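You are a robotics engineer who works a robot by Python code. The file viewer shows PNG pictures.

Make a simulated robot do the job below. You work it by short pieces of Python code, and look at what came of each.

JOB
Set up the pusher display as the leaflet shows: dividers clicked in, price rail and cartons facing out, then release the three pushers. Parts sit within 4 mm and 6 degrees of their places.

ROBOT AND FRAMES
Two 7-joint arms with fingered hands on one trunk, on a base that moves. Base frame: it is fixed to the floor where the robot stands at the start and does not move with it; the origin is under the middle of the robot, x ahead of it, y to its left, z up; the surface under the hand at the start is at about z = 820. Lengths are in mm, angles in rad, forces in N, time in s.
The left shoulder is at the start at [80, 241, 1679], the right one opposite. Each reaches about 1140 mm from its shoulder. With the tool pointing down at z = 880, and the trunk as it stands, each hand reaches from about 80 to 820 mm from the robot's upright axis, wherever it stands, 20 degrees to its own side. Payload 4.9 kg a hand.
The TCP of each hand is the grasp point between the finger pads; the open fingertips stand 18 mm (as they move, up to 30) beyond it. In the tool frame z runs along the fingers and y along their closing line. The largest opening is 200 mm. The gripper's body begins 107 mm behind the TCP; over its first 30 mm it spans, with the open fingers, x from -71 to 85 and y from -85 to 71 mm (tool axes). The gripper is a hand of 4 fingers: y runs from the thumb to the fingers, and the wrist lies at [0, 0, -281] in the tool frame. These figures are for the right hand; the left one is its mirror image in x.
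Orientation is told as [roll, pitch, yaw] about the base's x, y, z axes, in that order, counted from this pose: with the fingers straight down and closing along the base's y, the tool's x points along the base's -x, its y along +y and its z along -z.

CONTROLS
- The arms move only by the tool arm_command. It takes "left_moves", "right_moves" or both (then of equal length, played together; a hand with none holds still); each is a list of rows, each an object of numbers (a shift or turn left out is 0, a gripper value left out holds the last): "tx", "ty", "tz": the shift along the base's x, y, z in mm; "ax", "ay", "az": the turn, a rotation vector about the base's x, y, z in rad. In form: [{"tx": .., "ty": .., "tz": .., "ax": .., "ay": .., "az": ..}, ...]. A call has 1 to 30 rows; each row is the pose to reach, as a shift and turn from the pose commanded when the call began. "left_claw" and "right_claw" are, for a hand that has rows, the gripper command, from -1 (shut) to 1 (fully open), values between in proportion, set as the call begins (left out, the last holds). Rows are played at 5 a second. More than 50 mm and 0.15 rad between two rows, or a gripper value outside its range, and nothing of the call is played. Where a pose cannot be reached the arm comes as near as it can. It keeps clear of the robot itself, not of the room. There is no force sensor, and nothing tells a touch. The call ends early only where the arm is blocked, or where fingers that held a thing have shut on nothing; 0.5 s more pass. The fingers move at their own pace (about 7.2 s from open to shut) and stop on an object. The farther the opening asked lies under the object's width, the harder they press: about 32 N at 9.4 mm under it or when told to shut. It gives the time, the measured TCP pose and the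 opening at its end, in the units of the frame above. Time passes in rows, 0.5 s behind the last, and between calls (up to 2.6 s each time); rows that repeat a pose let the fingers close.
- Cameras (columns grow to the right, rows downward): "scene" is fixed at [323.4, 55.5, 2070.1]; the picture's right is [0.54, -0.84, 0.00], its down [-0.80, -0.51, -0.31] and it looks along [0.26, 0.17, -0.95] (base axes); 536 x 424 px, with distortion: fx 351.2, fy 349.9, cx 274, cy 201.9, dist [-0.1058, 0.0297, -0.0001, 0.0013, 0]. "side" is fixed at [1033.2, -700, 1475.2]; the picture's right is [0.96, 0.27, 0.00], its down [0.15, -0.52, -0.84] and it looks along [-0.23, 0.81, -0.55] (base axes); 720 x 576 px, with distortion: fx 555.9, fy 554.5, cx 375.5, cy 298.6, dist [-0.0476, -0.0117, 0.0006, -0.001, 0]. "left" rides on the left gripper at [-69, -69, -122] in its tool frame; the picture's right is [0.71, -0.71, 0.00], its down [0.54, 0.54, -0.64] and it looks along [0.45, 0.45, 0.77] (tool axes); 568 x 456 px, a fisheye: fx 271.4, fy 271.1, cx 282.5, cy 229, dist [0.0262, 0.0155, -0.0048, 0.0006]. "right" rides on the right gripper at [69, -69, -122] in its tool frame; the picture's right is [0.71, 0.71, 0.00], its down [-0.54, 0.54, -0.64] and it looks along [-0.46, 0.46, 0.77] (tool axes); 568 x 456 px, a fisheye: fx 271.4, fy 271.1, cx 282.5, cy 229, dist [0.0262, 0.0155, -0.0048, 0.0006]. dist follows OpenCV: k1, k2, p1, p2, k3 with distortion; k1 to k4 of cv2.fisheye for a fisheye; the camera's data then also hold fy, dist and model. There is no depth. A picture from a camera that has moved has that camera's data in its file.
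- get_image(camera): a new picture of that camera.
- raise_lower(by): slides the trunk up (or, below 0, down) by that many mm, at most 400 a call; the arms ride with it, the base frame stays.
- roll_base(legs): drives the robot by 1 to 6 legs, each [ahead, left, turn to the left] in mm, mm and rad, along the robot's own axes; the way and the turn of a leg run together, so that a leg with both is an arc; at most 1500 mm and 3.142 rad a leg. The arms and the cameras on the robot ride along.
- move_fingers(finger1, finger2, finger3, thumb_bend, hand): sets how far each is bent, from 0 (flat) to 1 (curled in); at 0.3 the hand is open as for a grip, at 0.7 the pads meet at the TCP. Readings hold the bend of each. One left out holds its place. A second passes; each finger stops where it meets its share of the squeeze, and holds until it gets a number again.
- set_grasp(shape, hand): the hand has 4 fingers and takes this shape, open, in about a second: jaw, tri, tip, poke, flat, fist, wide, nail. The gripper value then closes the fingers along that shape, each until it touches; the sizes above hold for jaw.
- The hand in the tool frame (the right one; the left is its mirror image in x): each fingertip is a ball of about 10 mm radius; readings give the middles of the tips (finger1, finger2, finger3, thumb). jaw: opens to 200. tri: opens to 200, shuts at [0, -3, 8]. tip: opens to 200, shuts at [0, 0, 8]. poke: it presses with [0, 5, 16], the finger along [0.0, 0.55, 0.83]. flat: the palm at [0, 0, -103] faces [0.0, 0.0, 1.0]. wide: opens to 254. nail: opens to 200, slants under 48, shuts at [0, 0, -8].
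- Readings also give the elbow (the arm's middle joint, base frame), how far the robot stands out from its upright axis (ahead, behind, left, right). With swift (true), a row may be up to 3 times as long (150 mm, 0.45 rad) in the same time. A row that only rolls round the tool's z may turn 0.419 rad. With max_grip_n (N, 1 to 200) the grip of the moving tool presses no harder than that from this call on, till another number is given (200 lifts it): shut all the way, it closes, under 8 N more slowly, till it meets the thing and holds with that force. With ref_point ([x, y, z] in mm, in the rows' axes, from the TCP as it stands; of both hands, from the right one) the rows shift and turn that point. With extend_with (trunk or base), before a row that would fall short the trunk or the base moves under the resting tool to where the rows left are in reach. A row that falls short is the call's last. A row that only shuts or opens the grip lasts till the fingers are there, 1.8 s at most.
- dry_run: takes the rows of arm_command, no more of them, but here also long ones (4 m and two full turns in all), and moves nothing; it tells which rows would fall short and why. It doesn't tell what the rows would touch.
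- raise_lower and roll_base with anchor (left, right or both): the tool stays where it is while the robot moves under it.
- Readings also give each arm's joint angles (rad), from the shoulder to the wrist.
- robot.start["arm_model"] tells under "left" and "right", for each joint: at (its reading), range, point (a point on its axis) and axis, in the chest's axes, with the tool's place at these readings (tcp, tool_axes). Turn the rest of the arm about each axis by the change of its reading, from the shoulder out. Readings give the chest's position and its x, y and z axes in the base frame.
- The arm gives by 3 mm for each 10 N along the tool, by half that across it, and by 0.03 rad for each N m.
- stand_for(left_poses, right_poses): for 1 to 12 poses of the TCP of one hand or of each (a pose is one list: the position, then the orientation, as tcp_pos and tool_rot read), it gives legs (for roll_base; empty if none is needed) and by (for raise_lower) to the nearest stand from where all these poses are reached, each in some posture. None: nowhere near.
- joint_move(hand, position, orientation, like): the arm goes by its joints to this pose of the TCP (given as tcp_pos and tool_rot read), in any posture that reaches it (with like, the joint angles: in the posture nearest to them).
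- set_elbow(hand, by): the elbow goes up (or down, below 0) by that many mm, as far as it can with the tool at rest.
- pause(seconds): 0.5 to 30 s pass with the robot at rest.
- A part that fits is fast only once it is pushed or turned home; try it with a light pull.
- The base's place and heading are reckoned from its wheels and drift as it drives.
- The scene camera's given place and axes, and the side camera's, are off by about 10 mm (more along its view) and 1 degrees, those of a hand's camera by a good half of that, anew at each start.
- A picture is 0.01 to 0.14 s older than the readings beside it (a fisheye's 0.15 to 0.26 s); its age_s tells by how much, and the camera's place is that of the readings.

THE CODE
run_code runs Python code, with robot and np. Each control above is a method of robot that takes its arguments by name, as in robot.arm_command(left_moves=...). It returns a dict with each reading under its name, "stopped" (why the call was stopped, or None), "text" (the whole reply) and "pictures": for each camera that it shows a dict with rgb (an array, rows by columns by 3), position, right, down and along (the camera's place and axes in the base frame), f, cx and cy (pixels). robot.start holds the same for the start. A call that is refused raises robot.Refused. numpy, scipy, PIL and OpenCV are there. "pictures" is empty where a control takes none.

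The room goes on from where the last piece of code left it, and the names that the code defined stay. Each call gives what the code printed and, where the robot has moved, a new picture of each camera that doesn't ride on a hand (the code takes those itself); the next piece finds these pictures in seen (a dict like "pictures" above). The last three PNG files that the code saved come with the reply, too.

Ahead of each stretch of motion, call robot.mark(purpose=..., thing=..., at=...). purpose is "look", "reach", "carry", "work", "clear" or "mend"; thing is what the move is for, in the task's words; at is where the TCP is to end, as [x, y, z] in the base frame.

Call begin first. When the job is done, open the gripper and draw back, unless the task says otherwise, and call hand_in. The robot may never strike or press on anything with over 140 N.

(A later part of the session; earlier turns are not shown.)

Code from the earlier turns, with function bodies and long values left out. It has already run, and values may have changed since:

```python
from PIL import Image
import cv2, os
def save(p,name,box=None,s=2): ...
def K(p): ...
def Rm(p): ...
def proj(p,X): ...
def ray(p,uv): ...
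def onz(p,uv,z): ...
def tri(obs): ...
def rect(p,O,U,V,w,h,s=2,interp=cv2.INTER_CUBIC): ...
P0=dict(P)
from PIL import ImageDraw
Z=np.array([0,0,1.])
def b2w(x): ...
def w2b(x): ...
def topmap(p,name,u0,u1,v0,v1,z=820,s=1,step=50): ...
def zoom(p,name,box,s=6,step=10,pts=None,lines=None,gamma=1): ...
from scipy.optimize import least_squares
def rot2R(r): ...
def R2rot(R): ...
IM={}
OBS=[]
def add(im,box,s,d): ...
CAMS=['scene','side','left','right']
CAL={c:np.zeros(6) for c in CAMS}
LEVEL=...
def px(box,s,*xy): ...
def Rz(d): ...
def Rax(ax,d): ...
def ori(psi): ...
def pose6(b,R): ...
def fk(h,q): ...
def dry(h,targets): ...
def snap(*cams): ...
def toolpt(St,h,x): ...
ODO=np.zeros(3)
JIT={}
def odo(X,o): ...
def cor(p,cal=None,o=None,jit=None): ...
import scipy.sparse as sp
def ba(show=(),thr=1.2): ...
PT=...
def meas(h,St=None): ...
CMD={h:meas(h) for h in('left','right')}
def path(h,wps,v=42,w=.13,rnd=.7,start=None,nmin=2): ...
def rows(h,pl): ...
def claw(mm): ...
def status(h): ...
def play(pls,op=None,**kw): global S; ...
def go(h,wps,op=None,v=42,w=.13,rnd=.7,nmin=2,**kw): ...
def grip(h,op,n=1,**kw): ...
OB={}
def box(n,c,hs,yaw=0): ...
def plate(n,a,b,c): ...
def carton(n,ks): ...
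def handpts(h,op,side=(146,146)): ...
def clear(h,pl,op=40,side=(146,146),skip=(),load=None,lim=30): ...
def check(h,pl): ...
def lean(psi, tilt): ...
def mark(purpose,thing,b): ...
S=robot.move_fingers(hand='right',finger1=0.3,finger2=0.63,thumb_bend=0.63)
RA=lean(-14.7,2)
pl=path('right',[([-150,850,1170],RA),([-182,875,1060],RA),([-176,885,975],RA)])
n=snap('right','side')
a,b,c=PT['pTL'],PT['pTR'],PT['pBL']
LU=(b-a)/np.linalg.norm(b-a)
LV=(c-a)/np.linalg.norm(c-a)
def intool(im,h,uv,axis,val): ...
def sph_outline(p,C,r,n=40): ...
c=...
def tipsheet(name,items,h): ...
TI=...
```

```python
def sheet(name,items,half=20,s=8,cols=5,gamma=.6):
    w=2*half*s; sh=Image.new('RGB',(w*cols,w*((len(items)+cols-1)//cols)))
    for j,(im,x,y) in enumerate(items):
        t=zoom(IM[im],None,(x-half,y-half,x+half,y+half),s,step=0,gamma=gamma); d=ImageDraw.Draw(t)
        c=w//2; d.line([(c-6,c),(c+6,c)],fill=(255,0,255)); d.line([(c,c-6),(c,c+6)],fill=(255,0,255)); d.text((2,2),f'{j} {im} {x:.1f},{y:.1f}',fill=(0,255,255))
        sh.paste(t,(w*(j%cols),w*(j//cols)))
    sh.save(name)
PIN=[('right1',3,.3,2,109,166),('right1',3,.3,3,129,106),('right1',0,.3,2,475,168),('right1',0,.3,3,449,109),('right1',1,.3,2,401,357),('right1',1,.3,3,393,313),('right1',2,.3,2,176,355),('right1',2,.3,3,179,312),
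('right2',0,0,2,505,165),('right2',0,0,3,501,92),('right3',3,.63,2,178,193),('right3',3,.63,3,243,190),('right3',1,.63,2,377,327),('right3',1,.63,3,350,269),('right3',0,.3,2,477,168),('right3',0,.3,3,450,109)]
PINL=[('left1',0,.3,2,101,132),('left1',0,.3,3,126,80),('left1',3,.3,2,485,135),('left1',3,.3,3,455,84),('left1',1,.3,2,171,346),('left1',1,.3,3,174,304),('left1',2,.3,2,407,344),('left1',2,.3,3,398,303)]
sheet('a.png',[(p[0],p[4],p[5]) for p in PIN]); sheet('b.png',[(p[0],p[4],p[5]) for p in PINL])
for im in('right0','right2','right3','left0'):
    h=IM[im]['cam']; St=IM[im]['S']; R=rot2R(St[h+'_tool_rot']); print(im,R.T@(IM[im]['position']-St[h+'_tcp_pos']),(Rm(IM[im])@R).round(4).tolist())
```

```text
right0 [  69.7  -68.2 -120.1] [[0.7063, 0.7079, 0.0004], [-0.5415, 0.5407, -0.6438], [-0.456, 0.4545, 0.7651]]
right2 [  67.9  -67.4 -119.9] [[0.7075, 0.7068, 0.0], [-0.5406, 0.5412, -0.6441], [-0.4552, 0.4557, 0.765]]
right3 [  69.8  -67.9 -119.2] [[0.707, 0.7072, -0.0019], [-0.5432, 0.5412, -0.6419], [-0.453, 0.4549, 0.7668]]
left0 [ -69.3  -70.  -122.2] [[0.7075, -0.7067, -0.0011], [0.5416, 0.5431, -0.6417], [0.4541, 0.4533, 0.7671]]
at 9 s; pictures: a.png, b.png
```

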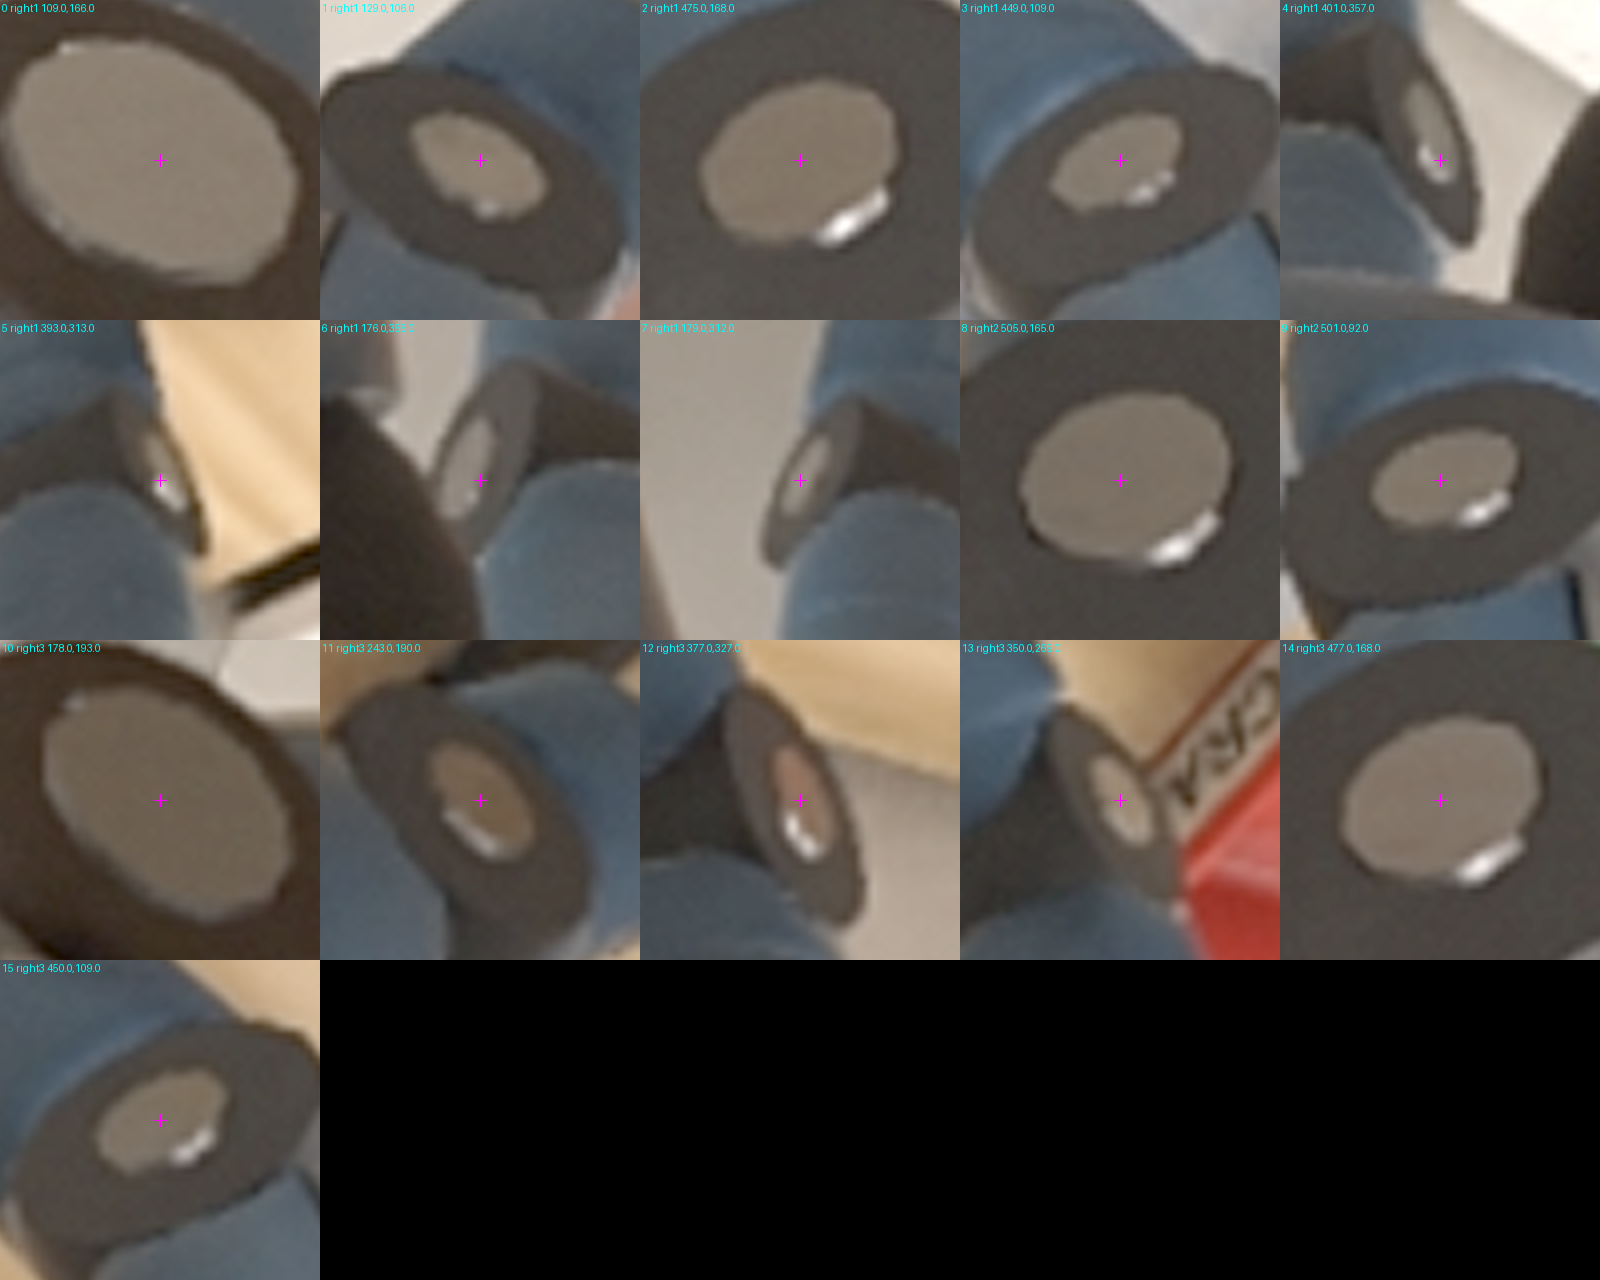

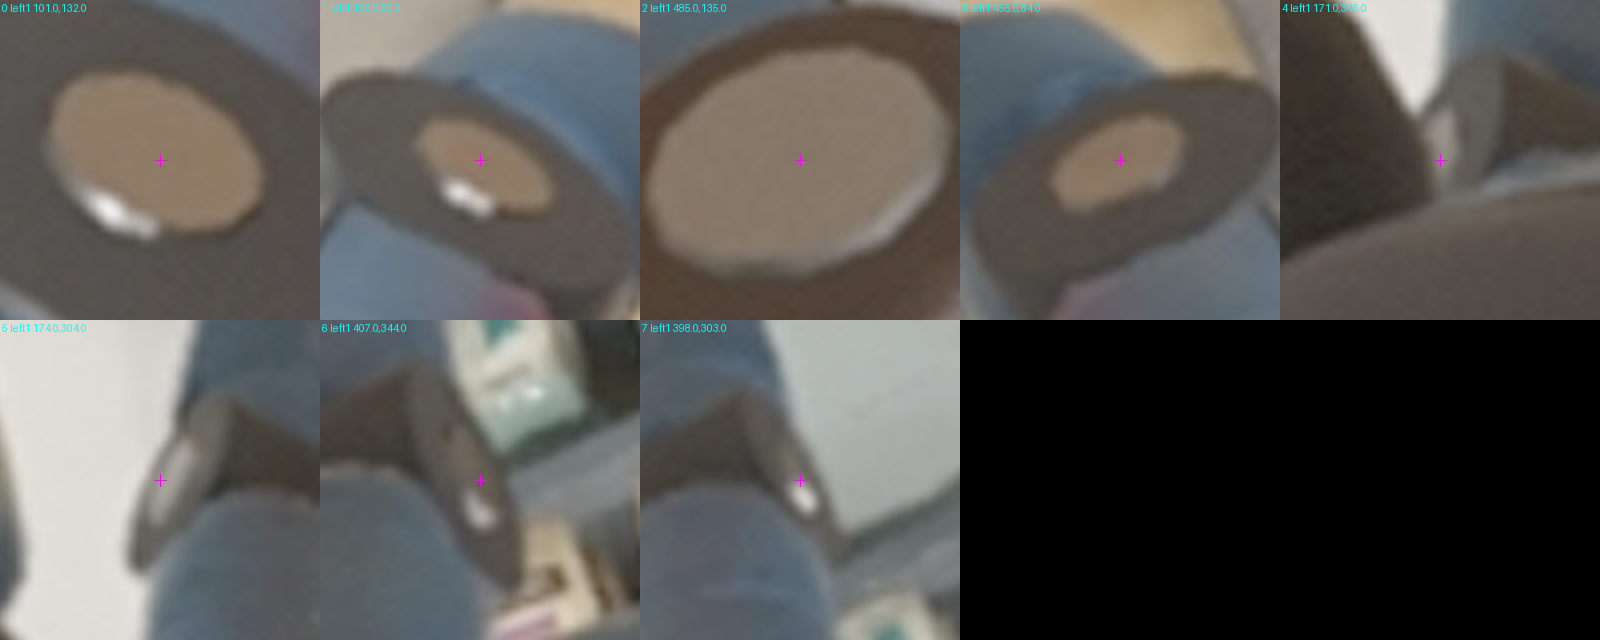

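```python
for c in('right','right','left'):
    r=robot.get_image(camera=c); print(r['text']); print([k for k in r]); print(r['pictures'][c]['position'],r['pictures'][c]['along'].tolist())
print(IM['right3']['position'],IM['left1']['position'],IM['right1']['position'],IM['right2']['position'])
for im in('right1','right2','right3'): print(IM[im]['S']['left_tcp_pos'],IM[im]['S']['left_tool_rot'],IM[im]['S']['right_tcp_pos'],IM[im]['S']['chest position'],IM[im]['S']['chest axes'][2])
```

```text
taken
['stopped', 'text', 'taken', 'pictures']
[ 691.2  412.4 1093.4] [0.4196, 0.5127, -0.7491]
taken
['stopped', 'text', 'taken', 'pictures']
[ 691.2  412.4 1093.4] [0.4196, 0.5127, -0.7491]
taken
['stopped', 'text', 'taken', 'pictures']
[ 710.2  792.3 1266.1] [-0.5946, 0.2431, -0.7664]
[ 691.2  412.4 1093.4] [ 710.4  792.3 1264.6] [ 779.4  241.4 1300.8] [ 777.9  240.9 1300.8]
[619.4, 829.2, 1142.3] [-0.003, 0.004, 0.395] [815.0, 331.1, 1180.0] [298.8, 65.3, 1679.5] [0.004, 0.0034, 1.0]
[619.9, 827.8, 1144.3] [-0.003, 0.002, 0.395] [814.5, 328.7, 1180.5] [297.7, 66.6, 1679.5] [0.0034, 0.003, 1.0]
[620.0, 827.6, 1144.3] [-0.003, 0.002, 0.395] [756.2, 489.2, 976.9] [298.0, 67.2, 1679.4] [0.0031, 0.0036, 1.0]
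at 9 s; pictures: none, as the robot has not moved
```

```python
def fixs(L,cs,s=8,w=320,cols=5): return [(*l[:-2],l[-2]+(c[0]-w*(j%cols)-w/2)/s,l[-1]+(c[1]-w*(j//cols)-w/2)/s) for j,(l,c) in enumerate(zip(L,cs)) if c]
PINS=fixs(PIN,[(152,158),(479,164),(799,161),(1117,161),(1432,133),(164,471),(467,469),(806,474),(1126,476),(1446,478),(167,803),(482,800),(803,802),(1122,798),(1440,797),(161,1121)])+fixs(PINL,[(156,151),(485,163),(798,155),(1118,163),None,(171,479),(465,474),(793,474)])
SP=[]
for im,bx,s,l in [('right1',(340,0),7,[(0,.3,2,197,686),(0,.3,3,143,836),(2,.3,2,905,677),(2,.3,3,938,825)]),('right2',(320,0),6,[(0,0,2,256,556),(0,0,3,170,665),(2,0,2,927,549),(2,0,3,998,657)])]:
    for f,b_,j,x,y in l: SP.append((im,f,b_,j,px(bx,s,(x,y))[0]))
for im,f,b_,j,uv in SP:
    St=IM[im]['S']; p=cor('side0'); R=rot2R(St['right_tool_rot']); o=R.T@(p['position']-St['right_tcp_pos']); d=(ray(p,uv)@R)[0]
    print(f,b_,j,o+d*(-11.5-o[1])/d[1])
s45=np.sqrt(.5); c40,s40=np.cos(np.radians(40)),np.sin(np.radians(40))
MOUNT={'right':(np.array([69,-69,-122.]),np.array([[s45,s45,0],[-c40*s45,c40*s45,-s40],[-s40*s45,s40*s45,c40]])),'left':(np.array([-69,-69,-122.]),np.array([[s45,-s45,0],[c40*s45,c40*s45,-s40],[s40*s45,s40*s45,c40]]))}
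def toolcam(h,x=None,im=None):
    x=CAL[h] if x is None else x; t,R=MOUNT[h]; q=dict(IM[im] if im else P0[h]); q['position']=t+x[:3]@R
    q['right'],q['down'],q['along']=cv2.Rodrigues(x[3:].copy())[0].T@R; return q
def pinpos(h,f,b_,j,G):
    m=1 if h=='right' else -1
    d=np.array([(m,0,0),(0,1,0),(-m,0,0),(0,-1,0)][f],float); l=np.array([0,-1,0] if f in(0,2) else [m,0,0],float)
    k={0:0,.3:1,.63:2}[b_]*4+(j-2)*2
    return d*G[k]+Z*G[k+1]+l*(G[14] if(f==3 and j==2) else G[12+j-2])
G0=np.array([105,-62,132,-30,92,-54,105,-13,63,-46,39,-13,12.5,11,13.])
sg=np.array([4,4,6,.008,.008,.008])
def rs(x):
    G=x[12:]; r=[]
    for im,f,b_,j,u,v in PINS:
        h=IM[im]['cam']; r+=list((proj(toolcam(h,(x[:6] if h=='right' else x[6:12])*sg),pinpos(h,f,b_,j,G))[0]-[u,v])/.6)
    L=[np.hypot(G[k]-G[k+2],G[k+1]-G[k+3]) for k in(0,4,8)]
    return np.r_[r,x[:12],(G-G0)/4,np.diff(L)/.2]
s=least_squares(rs,np.r_[np.zeros(12),G0]); 
for k in(0,6): print(s.x[k:k+3]*sg[:3],np.degrees(s.x[k+3:k+6]*sg[3:]).round(2).tolist())
print(s.x[12:]); print(s.fun[:2*len(PINS)]*.6); print(np.sqrt(np.diag(np.linalg.inv(s.jac.T@s.jac)))[:12]*np.r_[sg,sg]*([1,1,1,57,57,57]*2))
```

```text
0 0.3 2 [ 91.7 -11.5 -55.2]
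0 0.3 3 [105.3 -11.5 -17.6]
2 0.3 2 [-91.2 -11.5 -56.5]
2 0.3 3 [-104.   -11.5  -18.4]
0 0 2 [100.  -11.5 -64.6]
0 0 3 [125.6 -11.5 -33.4]
2 0 2 [-100.8  -11.5  -65.4]
2 0 3 [-126.4  -11.5  -33.3]
[-3.3 -5.4 -5.3] [-0.09, -0.12, -0.04]
[-5.   4.4  0.9] [0.17, 0.42, 0.03]
[101.2 -61.3 126.8 -29.3  93.3 -54.7 106.8 -15.9  67.8 -44.   42.1 -11.9  10.8  10.4  11. ]
[-1.1 -0.1  0.5  0.1  0.7  0.1  1.1 -0.2 -0.3 -1.1  0.9 -0.3  1.  -0.3 -0.3  0.7  0.  -0.   0.  -0.   1.  -0.3  0.  -1.2  1.3  0.4 -2.9  2.  -1.4  0.6 -0.4
 -0.2 -0.3 -0.1  0.1 -0.1  0.2  0.3 -0.8  0.3 -0.1 -0.5  0.2 -0.   0.9 -0. ]
[0.4 1.1 2.2 0.1 0.2 0.1 0.5 1.1 2.2 0.1 0.2 0.1]
at 9 s; pictures: none, as the robot has not moved
```

```python
add('right3',(200,0),4,dict(pBL=(160,268),AfB=(493,377),Ach1=(524,424),Ach2=(475,490),railR=(595,723),pb=(1020,112),gFR=(1187,498),gBR=(1165,534),r1b=(749,10)))
add('right3',(-.3,-.3),2.5,dict(g12=(139,231),g13=(274,84)))
OBS[:]=[o for o in OBS if not(o[0]=='side0' and o[1]=='g11')]
for f,b_,j,x,y in [(0,.3,2,311,607),(0,.3,3,297,733),(2,.3,2,866,660),(2,.3,3,917,797)]: SP.append(('right0',f,b_,j,px((110,0),5,(x,y))[0]))
for f,b_,j,x,y in [(0,.3,2,367,420),(0,.3,3,338,516)]: SP.append(('right3',f,b_,j,px((300,100),6,(x,y))[0]))
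def fuse(n):
    p=IM[n]; h=p['cam']
    if h in MOUNT and 'fused' not in p:
        St=p['S']; R=rot2R(St[h+'_tool_rot']); t,M=MOUNT[h]
        u_,_,v_=np.linalg.svd(Rm(p)+M@R.T); p['Rn']=u_@v_; p['position']=(p['position']+St[h+'_tcp_pos']+R@t)/2; p['fused']=1
        p['toolR']=p['Rn'].T@M; p['tcp']=p['position']-p['toolR']@t
for n in IM: fuse(n)
_snap=snap
def snap(*c):
    o=_snap(*c)
    for n in o: fuse(n)
    return o
GG=s.x[12:].copy()
def pinres(cal,o,jit,G):
    r=[]
    def pp(im,h,f,b_,j):
        X=pinpos(h,f,b_,j,G); tip=np.array(IM[im]['S'][h+'_fingertips'][f]); rr=np.hypot(*tip[:2]); X[:2]+=tip[:2]/rr*(rr-{0:145.8,.3:109.5,.63:27.3}[b_])*(.5 if j==2 else .85); return X
    tc={h:toolcam(h,cal[h]) for h in MOUNT}
    for im,f,b_,j,u,v in PINS:
        h=IM[im]['cam']; r.append((proj(tc[h],pp(im,h,f,b_,j))[0]-[u,v])/.8)
    p=cor('side0',cal,o,jit)
    for im,f,b_,j,uv in SP:
        W=IM[im]['tcp']+IM[im]['toolR']@pp(im,'right',f,b_,j); r.append((proj(p,odo(W,o) if IM[im]['stand']==0 else W)[0]-uv)/.7)
    L=[np.hypot(G[k]-G[k+2],G[k+1]-G[k+3]) for k in(0,4,8)]
    return r+[np.diff(L)/.3]
def ba(show=(),thr=1.2,quiet=False):
    cnt={}
    for _,k,_ in OBS: cnt[k]=cnt.get(k,0)+1
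    names=sorted(k for k in cnt if cnt[k]>1); idx={n:i for i,n in enumerate(names)}
    C={i:cor(i) for i in {o[0] for o in OBS}}
    by={}
    for i,k,uv in OBS: by.setdefault(k,[]).append((i,uv))
    X=np.array([tri([(C[i],uv) for i,uv in by[n]])[0] for n in names])
    g={}
    for i,k,uv in OBS:
        if k in idx: g.setdefault(i,[]).append((idx[k],uv))
    g={i:(np.array([a for a,_ in l]),np.array([b for _,b in l])) for i,l in g.items()}
    hs=[i for i in g if IM[i]['cam'] in('left','right')]
    sig=np.r_[[8,8,15,.015,.015,.015]*2,[4,4,6,.008,.008,.008]*2,[6,6,.01],[4]*15,[.7,.7,.7,.0015,.0015,.0015]*len(hs)]; n0=42
    c=np.r_[np.concatenate([CAL[k] for k in CAMS]),ODO,GG-G0,np.concatenate([JIT.get(i,np.zeros(6)) for i in hs])]/sig
    def unpack(c):
        x=c*sig; return {k:x[6*j:6*j+6] for j,k in enumerate(CAMS)},x[24:27],{i:x[n0+6*j:n0+6+6*j] for j,i in enumerate(hs)},G0+x[27:n0]
    pid=np.concatenate([np.repeat(a,2) for a,_ in g.values()])
    def res1(c,X):
        cal,o,jit,G=unpack(c)
        return np.concatenate([((proj(cor(i,cal,o,jit),X[a])-b)/.45).ravel() for i,(a,b) in g.items()]+pinres(cal,o,jit,G))
    A=[];bb=[]
    for l,z,sz in LEVEL:
        ii=[3*idx[k]+2 for k in l]
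        for j in ii:
            a=np.zeros(X.size); a[ii]=-1/len(ii); a[j]+=1; A.append(a/.3); bb.append(0)
        if z: a=np.zeros(X.size); a[ii]=1/len(ii); A.append(a/sz); bb.append(z/sz)
    A=np.array(A); bb=np.array(bb); nc=len(c)
    for it in range(8):
        r=res1(c,X); J=np.zeros((len(r),nc+X.size))
        for j in range(n0):
            d=c.copy(); d[j]+=1e-3; J[:,j]=(res1(d,X)-r)/1e-3
        iid=np.concatenate([np.full(2*len(a),hs.index(i) if i in hs else -1) for i,(a,_) in g.items()]); m=np.nonzero(iid>=0)[0]
        for j in range(6):
            d=c.copy(); d[n0+j::6]+=1e-2; J[m,n0+6*iid[m]+j]=((res1(d,X)-r)/1e-2)[m]
        for j in range(3):
            d=X.copy(); d[:,j]+=1e-2; J[np.arange(len(pid)),nc+3*pid+j]=((res1(c,d)-r)/1e-2)[:len(pid)]
        w=1/(1+(r/2.5)**2); Js=sp.csr_matrix(J*np.sqrt(w)[:,None])
        H=(Js.T@Js).toarray(); gg=J.T@(w*r)
        H[:nc,:nc]+=np.eye(nc); gg[:nc]+=c; H[nc:,nc:]+=A.T@A+1e-6*np.eye(X.size); gg[nc:]+=A.T@(A@X.ravel()-bb)
        dx=-np.linalg.solve(H,gg); c+=dx[:nc]; X+=dx[nc:].reshape(-1,3)
    sd_=np.sqrt(np.diag(np.linalg.inv(H)))
    cal,o,jit,G=unpack(c); CAL.update(cal); ODO[:]=o; JIT.update(jit); GG[:]=G
    if not quiet:
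      for j,k in enumerate(CAMS): print(k,CAL[k][:3],np.degrees(CAL[k][3:]).round(2).tolist(),'+-',(sd_[:nc]*sig)[6*j:6*j+3])
      print('odo',ODO[:2],round(np.degrees(ODO[2]),2),'median px',round(np.median(abs(r))*.45,2),'G',GG)
    C={i:cor(i) for i in g}
    for n in names:
        e=[(i,round(float(np.linalg.norm(proj(C[i],X[idx[n]])[0]-uv)),1)) for i,uv in by[n]]; e=[t for t in e if t[1]>thr]
        if n in show or (e and n[0]!='_'): print(n,w2b(X[idx[n]]),'+-',sd_[nc+3*idx[n]:nc+3*idx[n]+3],e)
    return dict(zip(names,X))
KEY=['r1f','r1b','r2f','r2b','sb','slotl','slotr']
PT=ba(KEY+['AfB','Ach1','Ach2','pTL','pBL','dTL','railL','railR','tFL','b2a','r1c','bwl'])
for k in JIT: print(k,JIT[k][:3],np.degrees(JIT[k][3:]).round(2).tolist())
zt=PT['tFL'][2]; za=PT['Ach2'][2]
print('A top line',w2b(onz(cor('right3'),px((200,0),4,(472,487),(236,690)),za)))
print('A foot line',w2b(onz(cor('right3'),px((200,0),4,(493,377),(150,696)),zt)))
print('A far',w2b(onz(cor('scene0'),px((150,90),8,(781,420)),zt)),w2b(onz(cor('scene0'),px((150,90),8,(766,391)),za)))
print('B',w2b(onz(cor('side0'),px((365,280),14,(318,968),(368,966)),zt)),w2b(onz(cor('right1'),px((0,0),4.4,(1291,209),(1274,227)),zt+8)))
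```

```text
scene [ 6.2 -6.5 -9.6] [0.7, 0.77, -1.06] +- [2.8 3.3 2.6]
side [ 7.4 -0.2  6.8] [-0.02, -0.32, -0.88] +- [1.6 1.5 2.7]
left [-5.4  5.   0.4] [0.26, 0.56, 0.17] +- [0.3 0.9 1.1]
right [-2.8 -4.7 -5.4] [0.01, -0.33, -0.11] +- [0.3 0.9 1.1]
odo [ 2.5 -3. ] 0.62 median px 0.14 G [100.9 -62.3 126.9 -29.8  93.3 -55.4 107.  -16.   67.1 -44.7  40.7 -12.3  10.8  10.   10.9]
Ach1 [-187.1  831.3  844.3] +- [0.6 0.9 2. ] []
Ach2 [-182.5  847.6  859.3] +- [0.6 0.9 1.9] []
AfB [-180.5  829.8  817.1] +- [0.6 0.9 1.9] []
b2a [564.1 697.9 910.6] +- [1.1 1.8 1.5] [('scene0', 1.3)]
bwl [-244.3  761.5  885.3] +- [0.7 0.8 1.6] []
dTL [  28.8  703.7 1081.4] +- [0.8 1.1 1.4] []
gBR [-324.3  756.4  872.4] +- [0.9 1.2 1.9] [('left0', 2.7), ('right3', 6.9)]
pBL [-95.7 846.2 822. ] +- [0.6 0.8 1.8] []
pTL [-112.1  996.2 1081.5] +- [0.7 1.1 1.4] []
pb [-205.7  722.4  910.1] +- [0.6 0.7 1.5] [('side0', 1.3)]
r1b [-175.6  720.9  833.2] +- [0.7 0.8 1.6] []
r1c [ 588.8 1086.2  911.1] +- [1.4 2.3 2.2] []
r1f [-173.9  602.3  833.1] +- [0.9 0.9 1.6] []
r2b [-101.9  722.9  833.1] +- [1.1 1.4 1.6] []
r2f [-98.8 603.4 833.1] +- [0.8 0.9 1.6] []
railL [-440.  872.  878.] +- [0.7 0.8 1.5] []
railR [-233.8  875.3  877.9] +- [0.6 0.8 1.5] []
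sb [-203.9  583.8  828.5] +- [0.9 1.  1.7] []
slotl [-232.5  577.   860. ] +- [1.  0.9 1.7] []
slotr [-32.2 582.2 860. ] +- [1.  1.3 1.8] []
tFL [-865.6  517.   816.9] +- [2.  2.1 1.5] []
left0 [ 0.2 -0.6  0.6] [0.02, 0.01, -0.03]
right0 [-0.2  0.6  0.3] [-0.06, -0.01, 0.01]
right1 [ 0.1 -0.5  0.1] [0.02, 0.02, -0.04]
left1 [ 0.   0.1 -0. ] [-0.0, 0.01, 0.08]
right3 [-0.   0.3  0.1] [0.01, -0.05, 0.03]
A top line [[-181.7  847.6  859.3]
 [-161.1  922.3  859.3]]
A foot line [[-180.6  829.8  816.9]
 [-147.1  960.7  816.9]]
A far [[-142.5  981.7  816.9]] [[-146.   973.9  859.3]]
B [[205.6 810.8 816.9]
 [205.7 817.5 816.9]] [[ 50.1 809.3 824.9]
 [ 49.4 818.7 824.9]]
at 9 s; pictures: none, as the robot has not moved
```

```python
OBS[:]=[o for o in OBS if o[1]!='gBR']
FR=[0,10,27.3,68,109.5,146]
FJ=np.array([[58,-43,20,-13,0,6],[61,-44,27,-12.5,10,8],[67.1,-44.7,40.7,-12.3,27.3,8.2],[82,-50,75,-12,68,12],[93.3,-55.4,107,-16,109.5,8],[101,-62.3,127,-30,146,-12.5]])
def handpts(h,op,side=(146,146)):
    m=1 if h=='right' else -1; L=[]
    o2=op if isinstance(op,tuple) else (op/2+10,op/2+10)
    for nm,d,r in[('f1',(m,0),side[0]),('f2',(0,1),o2[0]),('f3',(-m,0),side[1]),('th',(0,-1),o2[1])]:
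        d=np.array([*d,0.]); L.append(('lobe',d*48+[0,0,-124],23))
        j=np.array([np.interp(r,FR,FJ[:,k]) for k in range(6)]).reshape(3,2); j=np.r_[[[57,-122]],j]; j=j[:,:1]*d+j[:,1:]*Z
        for t in np.linspace(0,1,9)[1:]: L.append((nm+'a',j[0]+(j[1]-j[0])*t,13 if t==1 else 12))
        for t in np.linspace(0,1,5)[1:]: L.append((nm+'b',j[1]+(j[2]-j[1])*t,11))
        for t in(.5,1): L.append((nm+'tip',j[2]+(j[3]-j[2])*t,10))
    L+=[('body',[0,0,-140],42)]+[('neck',[0,0,z],36) for z in(-175,-200,-230)]+[('wrist',[0,0,-281],52),('cam',[73*m,-73,-131],21),('cam',[55*m,-55,-145],18)]
    return [l[0] for l in L],np.array([l[1] for l in L],float),np.array([l[2] for l in L],float)
def plate(n,a,b,c):
    a,b,c=w2b(a),w2b(b),w2b(c); x=b-a; y=c-a; ex=x/np.linalg.norm(x); ez=np.cross(x,y); ez/=np.linalg.norm(ez)
    OB[n]=(a+x/2+y/2+2*ez*np.sign(ez[1]),np.array([ex,np.cross(ez,ex),ez]),np.array([np.linalg.norm(x)/2,np.linalg.norm(y)/2,2]))
plate('leafP',PT['pTL'],PT['pTR'],PT['pBL']); plate('leafD',PT['dTL'],PT['dTR'],PT['dBL'])
box('bench',[50,824,797],[920,297,20],.8)
box('backwall',[-136,763,851],[109,3.5,34.5],.8); box('wallL',[-237,668,839],[7,97,21.5],.8); box('wallR',[-32,671,839],[7,97,21.5],.8)
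for k in('pb','py','pr'): q=w2b(PT[k]); box(k,[q[0],q[1],870],[18,3,41],.8)
aA=np.radians(14.5); dA=np.array([np.sin(aA),np.cos(aA),0]); cA=np.array([-164.3,906.7,0])
for s_ in(0,15,25,35):
  for t in(0,5):
    R=lean(-14.5,t); print(s_,t,end=' '); clear('right',[(cA-dA*s_+Z*z,R) for z in range(852,980,8)],34,side=(108-s_,146),lim=25)
```

```text
0 0 clear 16 {'leafP': (-13, 'tha', 0), 'bench': (17, 'f2tip', 0)}
0 5 clear 16 {'leafP': (-10, 'tha', 0), 'bench': (7, 'f1tip', 0)}
15 0 clear 16 {'leafP': (-1, 'tha', 0), 'bench': (15, 'f1tip', 0), 'backwall': (24, 'f1b', 0), 'rail': (20, 'f2b', 0)}
15 5 clear 16 {'leafP': (3, 'tha', 0), 'bench': (7, 'f1tip', 0), 'backwall': (23, 'f1b', 0), 'rail': (16, 'f2b', 0)}
25 0 clear 16 {'leafP': (8, 'tha', 0), 'bench': (14, 'f1tip', 0), 'backwall': (22, 'f1b', 2), 'rail': (10, 'f2b', 0)}
25 5 clear 16 {'leafP': (11, 'thb', 0), 'bench': (7, 'f1tip', 0), 'backwall': (18, 'f1a', 0), 'rail': (7, 'f2b', 0)}
35 0 clear 16 {'leafP': (17, 'thb', 0), 'bench': (13, 'f1tip', 0), 'backwall': (18, 'f1b', 0), 'rail': (0, 'f2b', 0)}
35 5 clear 16 {'leafP': (19, 'thb', 0), 'bench': (7, 'f1tip', 0), 'backwall': (11, 'f1a', 0), 'rail': (-2, 'f2b', 0)}
at 9 s; pictures: none, as the robot has not moved
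```

```python
def tcp_for(g,R,tp=(0,0,8)): return np.array(g,float)-w2b(R@np.array(tp,float))
for s_ in(20,24,28):
  for t in(5,7):
    R=lean(-14.5,t); print(s_,t,end=' '); clear('right',[(tcp_for(cA-dA*s_+Z*z,R),R) for z in range(848,980,8)],26,side=(104-s_,146),lim=25)
    R=lean(.8,t); print('     ',end=' '); clear('right',[(tcp_for([-174.4,661.6-s_,z],R),R) for z in range(859,980,8)],6,side=(104-s_,146),lim=25)
```

```text
20 5 clear 17 {'leafP': (10, 'tha', 0), 'bench': (11, 'f1tip', 0), 'backwall': (23, 'f1b', 0), 'rail': (12, 'f2b', 0)}
      clear 16 {'bench': (22, 'f1tip', 0), 'backwall': (7, 'f3tip', 0), 'wallL': (21, 'f2b', 0), 'pb': (18, 'f3b', 0), 'py': (21, 'f3b', 0)}
20 7 clear 17 {'leafP': (11, 'thb', 0), 'bench': (8, 'f1tip', 0), 'backwall': (21, 'f1a', 0), 'rail': (11, 'f2b', 0)}
      clear 16 {'bench': (19, 'f1tip', 0), 'backwall': (11, 'f3tip', 0), 'wallL': (21, 'f2b', 0), 'pb': (19, 'f3b', 0), 'py': (22, 'f3b', 0)}
24 5 clear 17 {'leafP': (13, 'thb', 0), 'bench': (11, 'f1tip', 0), 'backwall': (21, 'f1a', 0), 'rail': (9, 'f2b', 0)}
      clear 16 {'bench': (22, 'f1tip', 0), 'backwall': (5, 'f3tip', 0), 'wallL': (21, 'f2b', 0), 'pb': (15, 'f3b', 0), 'py': (19, 'f3b', 0)}
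24 7 clear 17 {'leafP': (14, 'thb', 0), 'bench': (8, 'f1tip', 0), 'backwall': (18, 'f1a', 0), 'rail': (7, 'f2b', 0)}
      clear 16 {'bench': (19, 'f1tip', 0), 'backwall': (8, 'f3tip', 0), 'wallL': (21, 'f2b', 0), 'pb': (16, 'f3b', 0), 'py': (19, 'f3b', 0)}
28 5 clear 17 {'leafP': (16, 'thb', 0), 'bench': (11, 'f1tip', 0), 'backwall': (18, 'f1a', 0), 'rail': (5, 'f2b', 0)}
      clear 16 {'bench': (22, 'f1tip', 0), 'backwall': (3, 'f3tip', 0), 'wallL': (21, 'f2b', 0), 'pb': (13, 'f3b', 0), 'py': (17, 'f3b', 0)}
28 7 clear 17 {'leafP': (18, 'thb', 0), 'bench': (9, 'f1tip', 0), 'backwall': (15, 'f1a', 0), 'rail': (4, 'f2b', 0)}
      clear 16 {'bench': (20, 'f1tip', 0), 'backwall': (5, 'f3tip', 0), 'wallL': (21, 'f2b', 0), 'pb': (13, 'f3b', 0), 'py': (17, 'f3b', 0)}
at 9 s; pictures: none, as the robot has not moved
```

```python
def fingers(h,**kw):
    global S
    S=robot.move_fingers(hand=h,**kw); print('stopped',S['stopped']) if S['stopped'] else None; status(h)
fingers('right',finger1=0.39,finger2=0.648,thumb_bend=0.65)
RA=lean(-14.5,6); gA=cA-dA*20
pl=path('right',[(tcp_for(gA+Z*925,RA),RA),(tcp_for(gA+Z*880,RA),RA)],v=30)
clear('right',pl,26,side=(88,146),lim=25)
play({'right':pl})
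n=snap('right','side')
def divlines(c,d,z0,L=156.5,H=42.3):
    nn=np.array([d[1],-d[0],0]); f=c-d*L/2; b=c+d*L/2; o=[]
    for sgn in(1,):
        q=[f+nn*4+Z*z0,b+nn*4+Z*z0]; o.append((q[0],q[1]))
    o+=[(f+d*17+Z*(z0+H),b+Z*(z0+H)),(f+d*17+Z*(z0+H),f+Z*(z0+27)),(f+Z*(z0+27),f+Z*(z0+8))]
    return [(b2w(a),b2w(b)) for a,b in o]
zoom(cor(n[0]),'a.png',(60,40,540,400),3,step=20,gamma=.6,lines=divlines(cA,dA,817)); zoom(IM[n[1]],'b.png',(300,120,480,300),6,gamma=.7)
```

```text
right tcp [-173.6  884.2  976.8] err [-0.2  0.4 -0.1] roterr [0.17, 0.19, 0.07] w 78.0 elbow [ 185.1  683.5 1373.1] q [-0.204, 0.782, -1.25, 0.997, 0.712, -1.358, -0.141] 
  tips [[90.6, -0.1, 8.8], [0.5, 24.7, 7.6], [-145.9, 0.2, -12.2], [0.2, -23.7, 7.3]] bend [0.38, 0.64, 0.0, 0.65] chest z 1679.3 t 10.0
clear 5 {'leafP': (21, 'thb', 4), 'backwall': (22, 'f1b', 4)}
right tcp [-170.1  885.7  886.6] err [-0.6 -0.8 -1.4] roterr [0.11, -0.32, -0.05] w 75.4 elbow [ 132.   659.2 1367.2] q [-0.384, 0.766, -1.216, 0.663, 0.681, -1.117, -0.176] 
  tips [[88.3, -0.7, 8.0], [0.5, 24.7, 7.6], [-145.9, 0.2, -12.2], [0.2, -23.7, 7.3]] bend [0.39, 0.64, 0.0, 0.65] chest z 1679.4 t 11.5
snap ['right4', 'side4']
at 11 s; pictures: scene, side, a.png, b.png
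```

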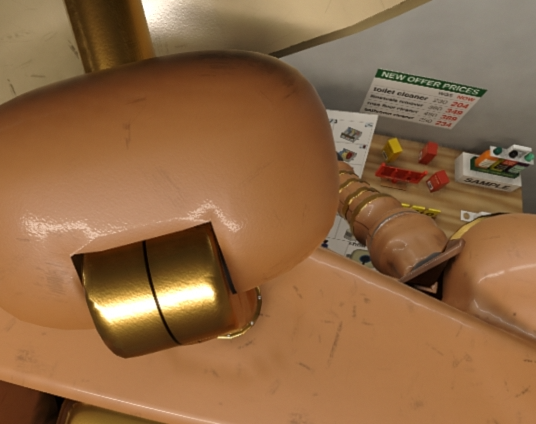

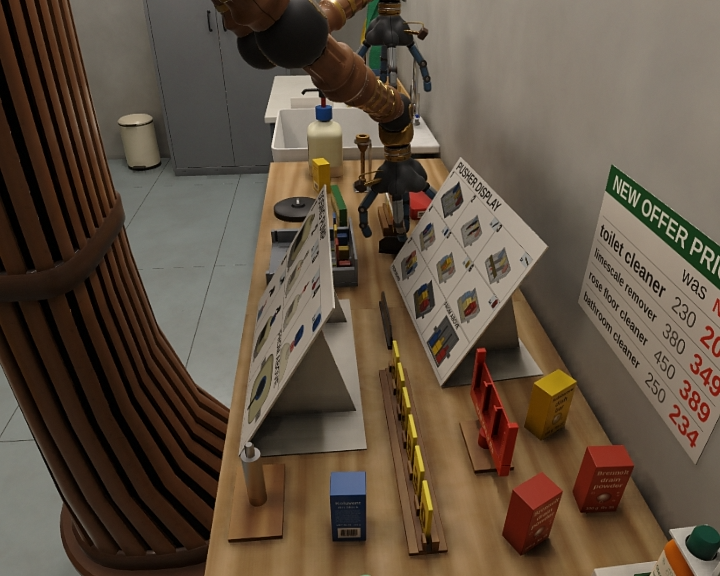

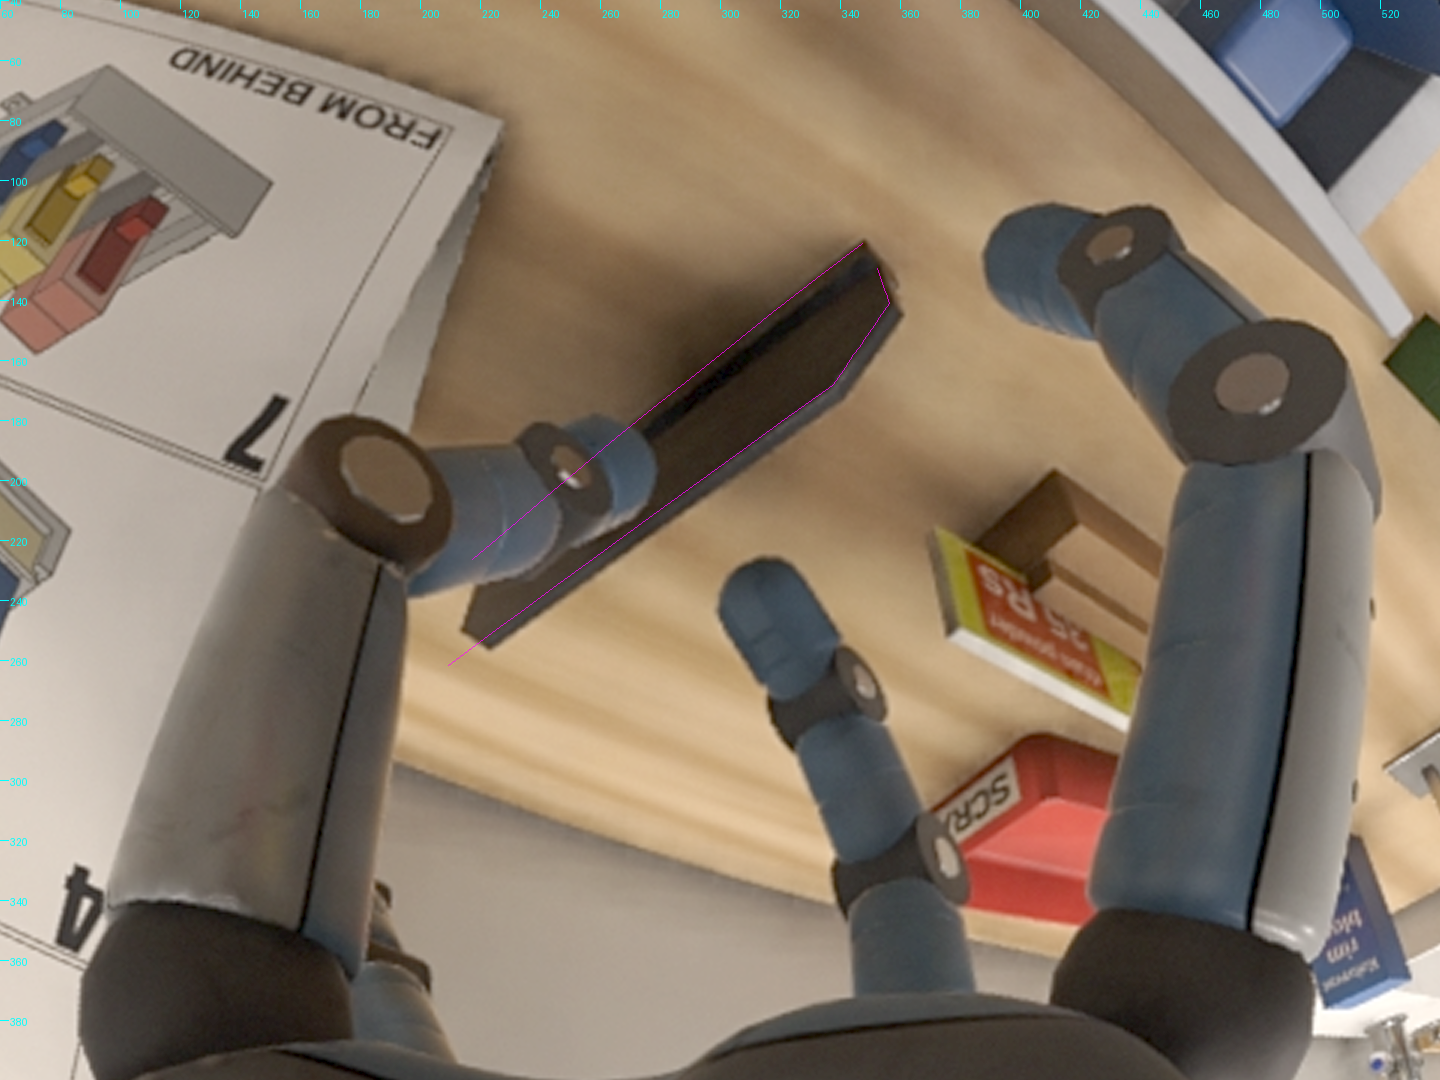

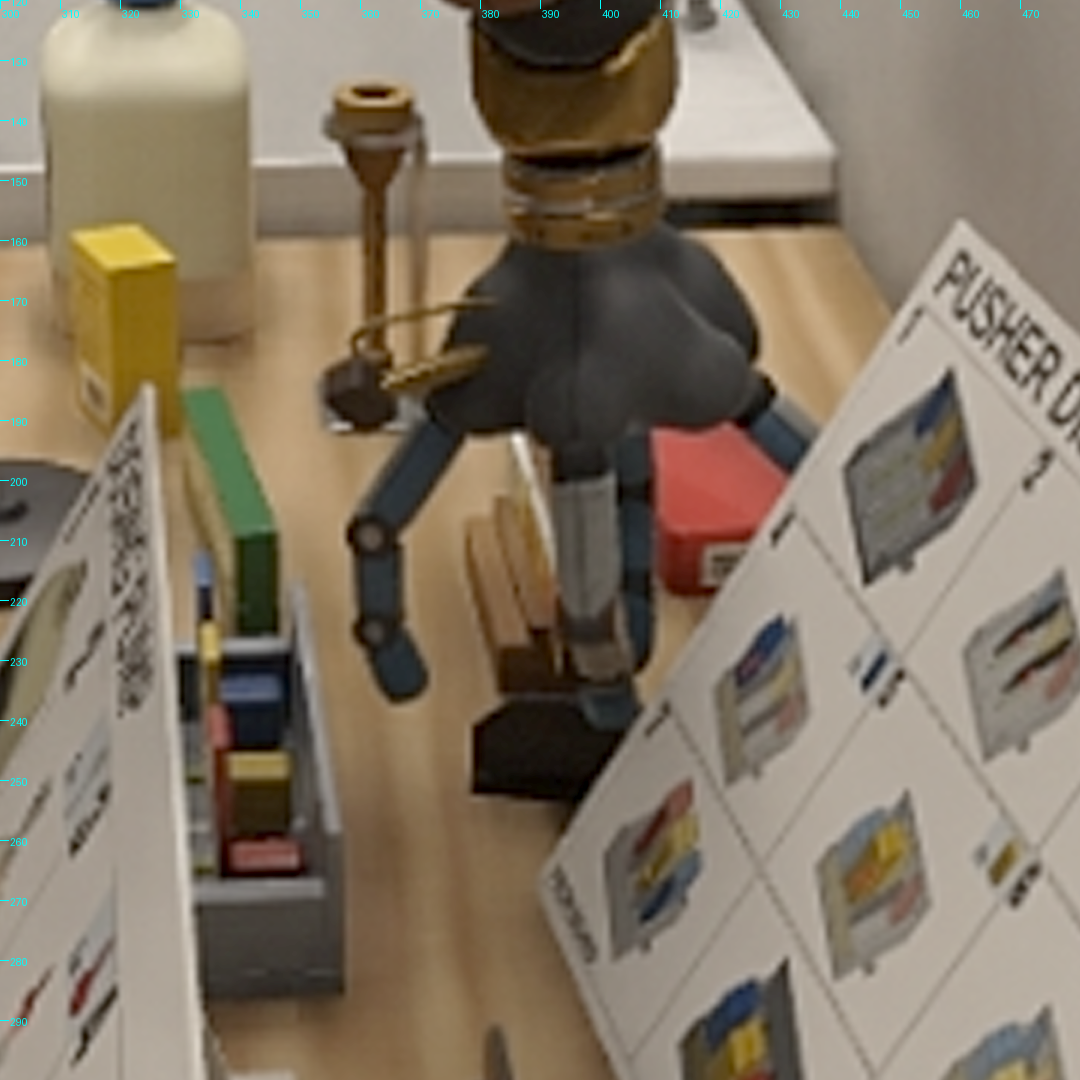

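```python
add('right4',(60,40),3,dict(pBL=(502,121),AfB=(865,240),Ach1=(903,314),Ach2=(843,400),railR=(948,636),bwl=(1403,331)))
PT=ba(KEY+['AfB','Ach1','Ach2','pBL','railR','tFL'])
zt=PT['AfB'][2]; za=PT['Ach2'][2]; p=cor('right4')
q=w2b(onz(p,px((60,40),3,(843,400),(488,650),(460,629)),za)); print(q)
nA=np.array([dA[1],-dA[0],0]); print('lat',(q-cA)@nA,'along',(q-cA)@dA)
q=w2b(onz(p,px((60,40),3,(865,240),(625,421)),zt)); print('lat',(q-cA)@nA,'along',(q-cA)@dA)
Image.fromarray((255*(rect(p,b2w(cA-nA*40+dA*90+Z*za),b2w(nA),-b2w(dA),80,180,6)/255.)**.4).astype(np.uint8)).save('a.png')
```

```text
scene [ 6.5 -6.8 -8.1] [0.7, 0.75, -1.06] +- [2.8 3.3 2.5]
side [ 7.3 -0.6  8.5] [-0.02, -0.31, -0.88] +- [1.6 1.4 2.4]
left [-5.4  5.   0.7] [0.28, 0.59, 0.19] +- [0.3 0.9 1.1]
right [-2.8 -4.7 -5. ] [0.0, -0.3, -0.11] +- [0.3 0.9 1.1]
odo [ 2.9 -2.7] 0.62 median px 0.14 G [100.7 -62.2 126.7 -29.7  93.1 -55.3 106.8 -15.9  66.9 -44.6  40.7 -12.2  10.7   9.9  10.8]
Ach1 [-187.3  831.2  844.6] +- [0.5 0.8 1.9] []
Ach2 [-182.1  847.6  861.4] +- [0.5 0.9 1.8] []
AfB [-180.2  829.5  817.4] +- [0.5 0.8 1.8] []
b2a [563.1 698.1 910.8] +- [1.1 1.6 1.4] [('scene0', 1.3)]
pBL [-95.6 846.2 822.7] +- [0.5 0.7 1.7] []
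pb [-205.6  722.6  910.3] +- [0.6 0.6 1.5] [('side0', 1.3)]
r1b [-175.5  721.1  833.6] +- [0.6 0.7 1.6] []
r1f [-173.9  602.6  833.5] +- [0.8 0.8 1.6] []
r2b [-101.9  723.   833.6] +- [1.1 1.3 1.6] []
r2f [-98.8 603.7 833.6] +- [0.8 0.8 1.6] []
railR [-233.6  875.4  878.1] +- [0.5 0.7 1.5] []
sb [-203.8  584.1  829. ] +- [0.9 0.9 1.6] []
slotl [-232.4  577.3  860.4] +- [0.9 0.9 1.7] []
slotr [-32.3 582.5 860.4] +- [1.  1.2 1.8] []
tFL [-864.8  517.5  817.2] +- [1.9 2.  1.5] []
[[-182.3  847.9  861.4]
 [-151.7  964.4  861.4]
 [-141.9  960.7  861.4]]
lat [-2.7 -2.3  8.1] along [-61.4  59.   57.9]
lat [4.4 6.4] along [-79.    0.8]
at 11 s; pictures: a.png
```

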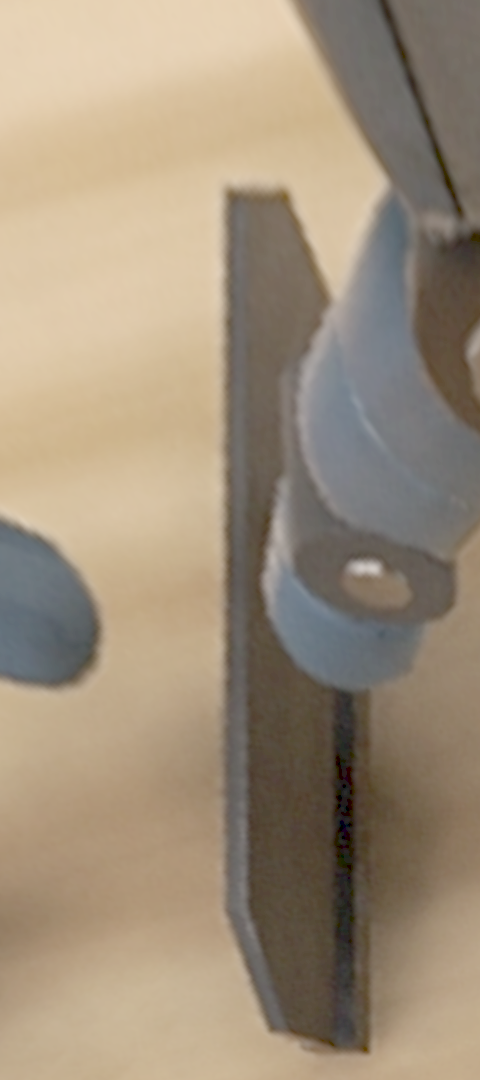

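```python
cA=cA-.7*nA-1.2*dA; gA=cA-dA*19
go('right',[(tcp_for(gA+Z*849.5+nA*.5,RA),RA)],v=18)
fingers('right',finger2=0.73,thumb_bend=0.73)
n=snap('right'); zoom(cor(n[0]),'a.png',(60,40,540,400),3,step=20,gamma=.6,lines=divlines(cA,dA,817.4,H=44))
```

```text
right tcp [-171.6  888.   854.9] err [-1.8  1.6 -2.6] roterr [0.11, -0.32, -0.05] w 75.4 elbow [  82.8  639.6 1379.6] q [-0.55, 0.803, -1.147, 0.377, 0.763, -0.97, -0.272] 
  tips [[88.3, -0.7, 8.0], [0.5, 24.7, 7.6], [-145.9, 0.2, -12.2], [0.2, -23.7, 7.3]] bend [0.39, 0.64, 0.0, 0.65] chest z 1679.3 t 12.8
right tcp [-171.8  887.9  854.9] err [-2.1  1.5 -2.6] roterr [0.11, -0.32, -0.05] w 72.9 elbow [  82.8  639.6 1379.6] q [-0.55, 0.803, -1.147, 0.377, 0.763, -0.972, -0.272] 
  tips [[88.3, -0.7, 8.0], [-1.0, 13.2, 9.3], [-145.9, 0.2, -12.2], [0.1, -4.6, 5.1]] bend [0.39, 0.68, 0.0, 0.72] chest z 1679.3 t 14.2
snap ['right5']
at 14 s; pictures: scene, side, a.png
```

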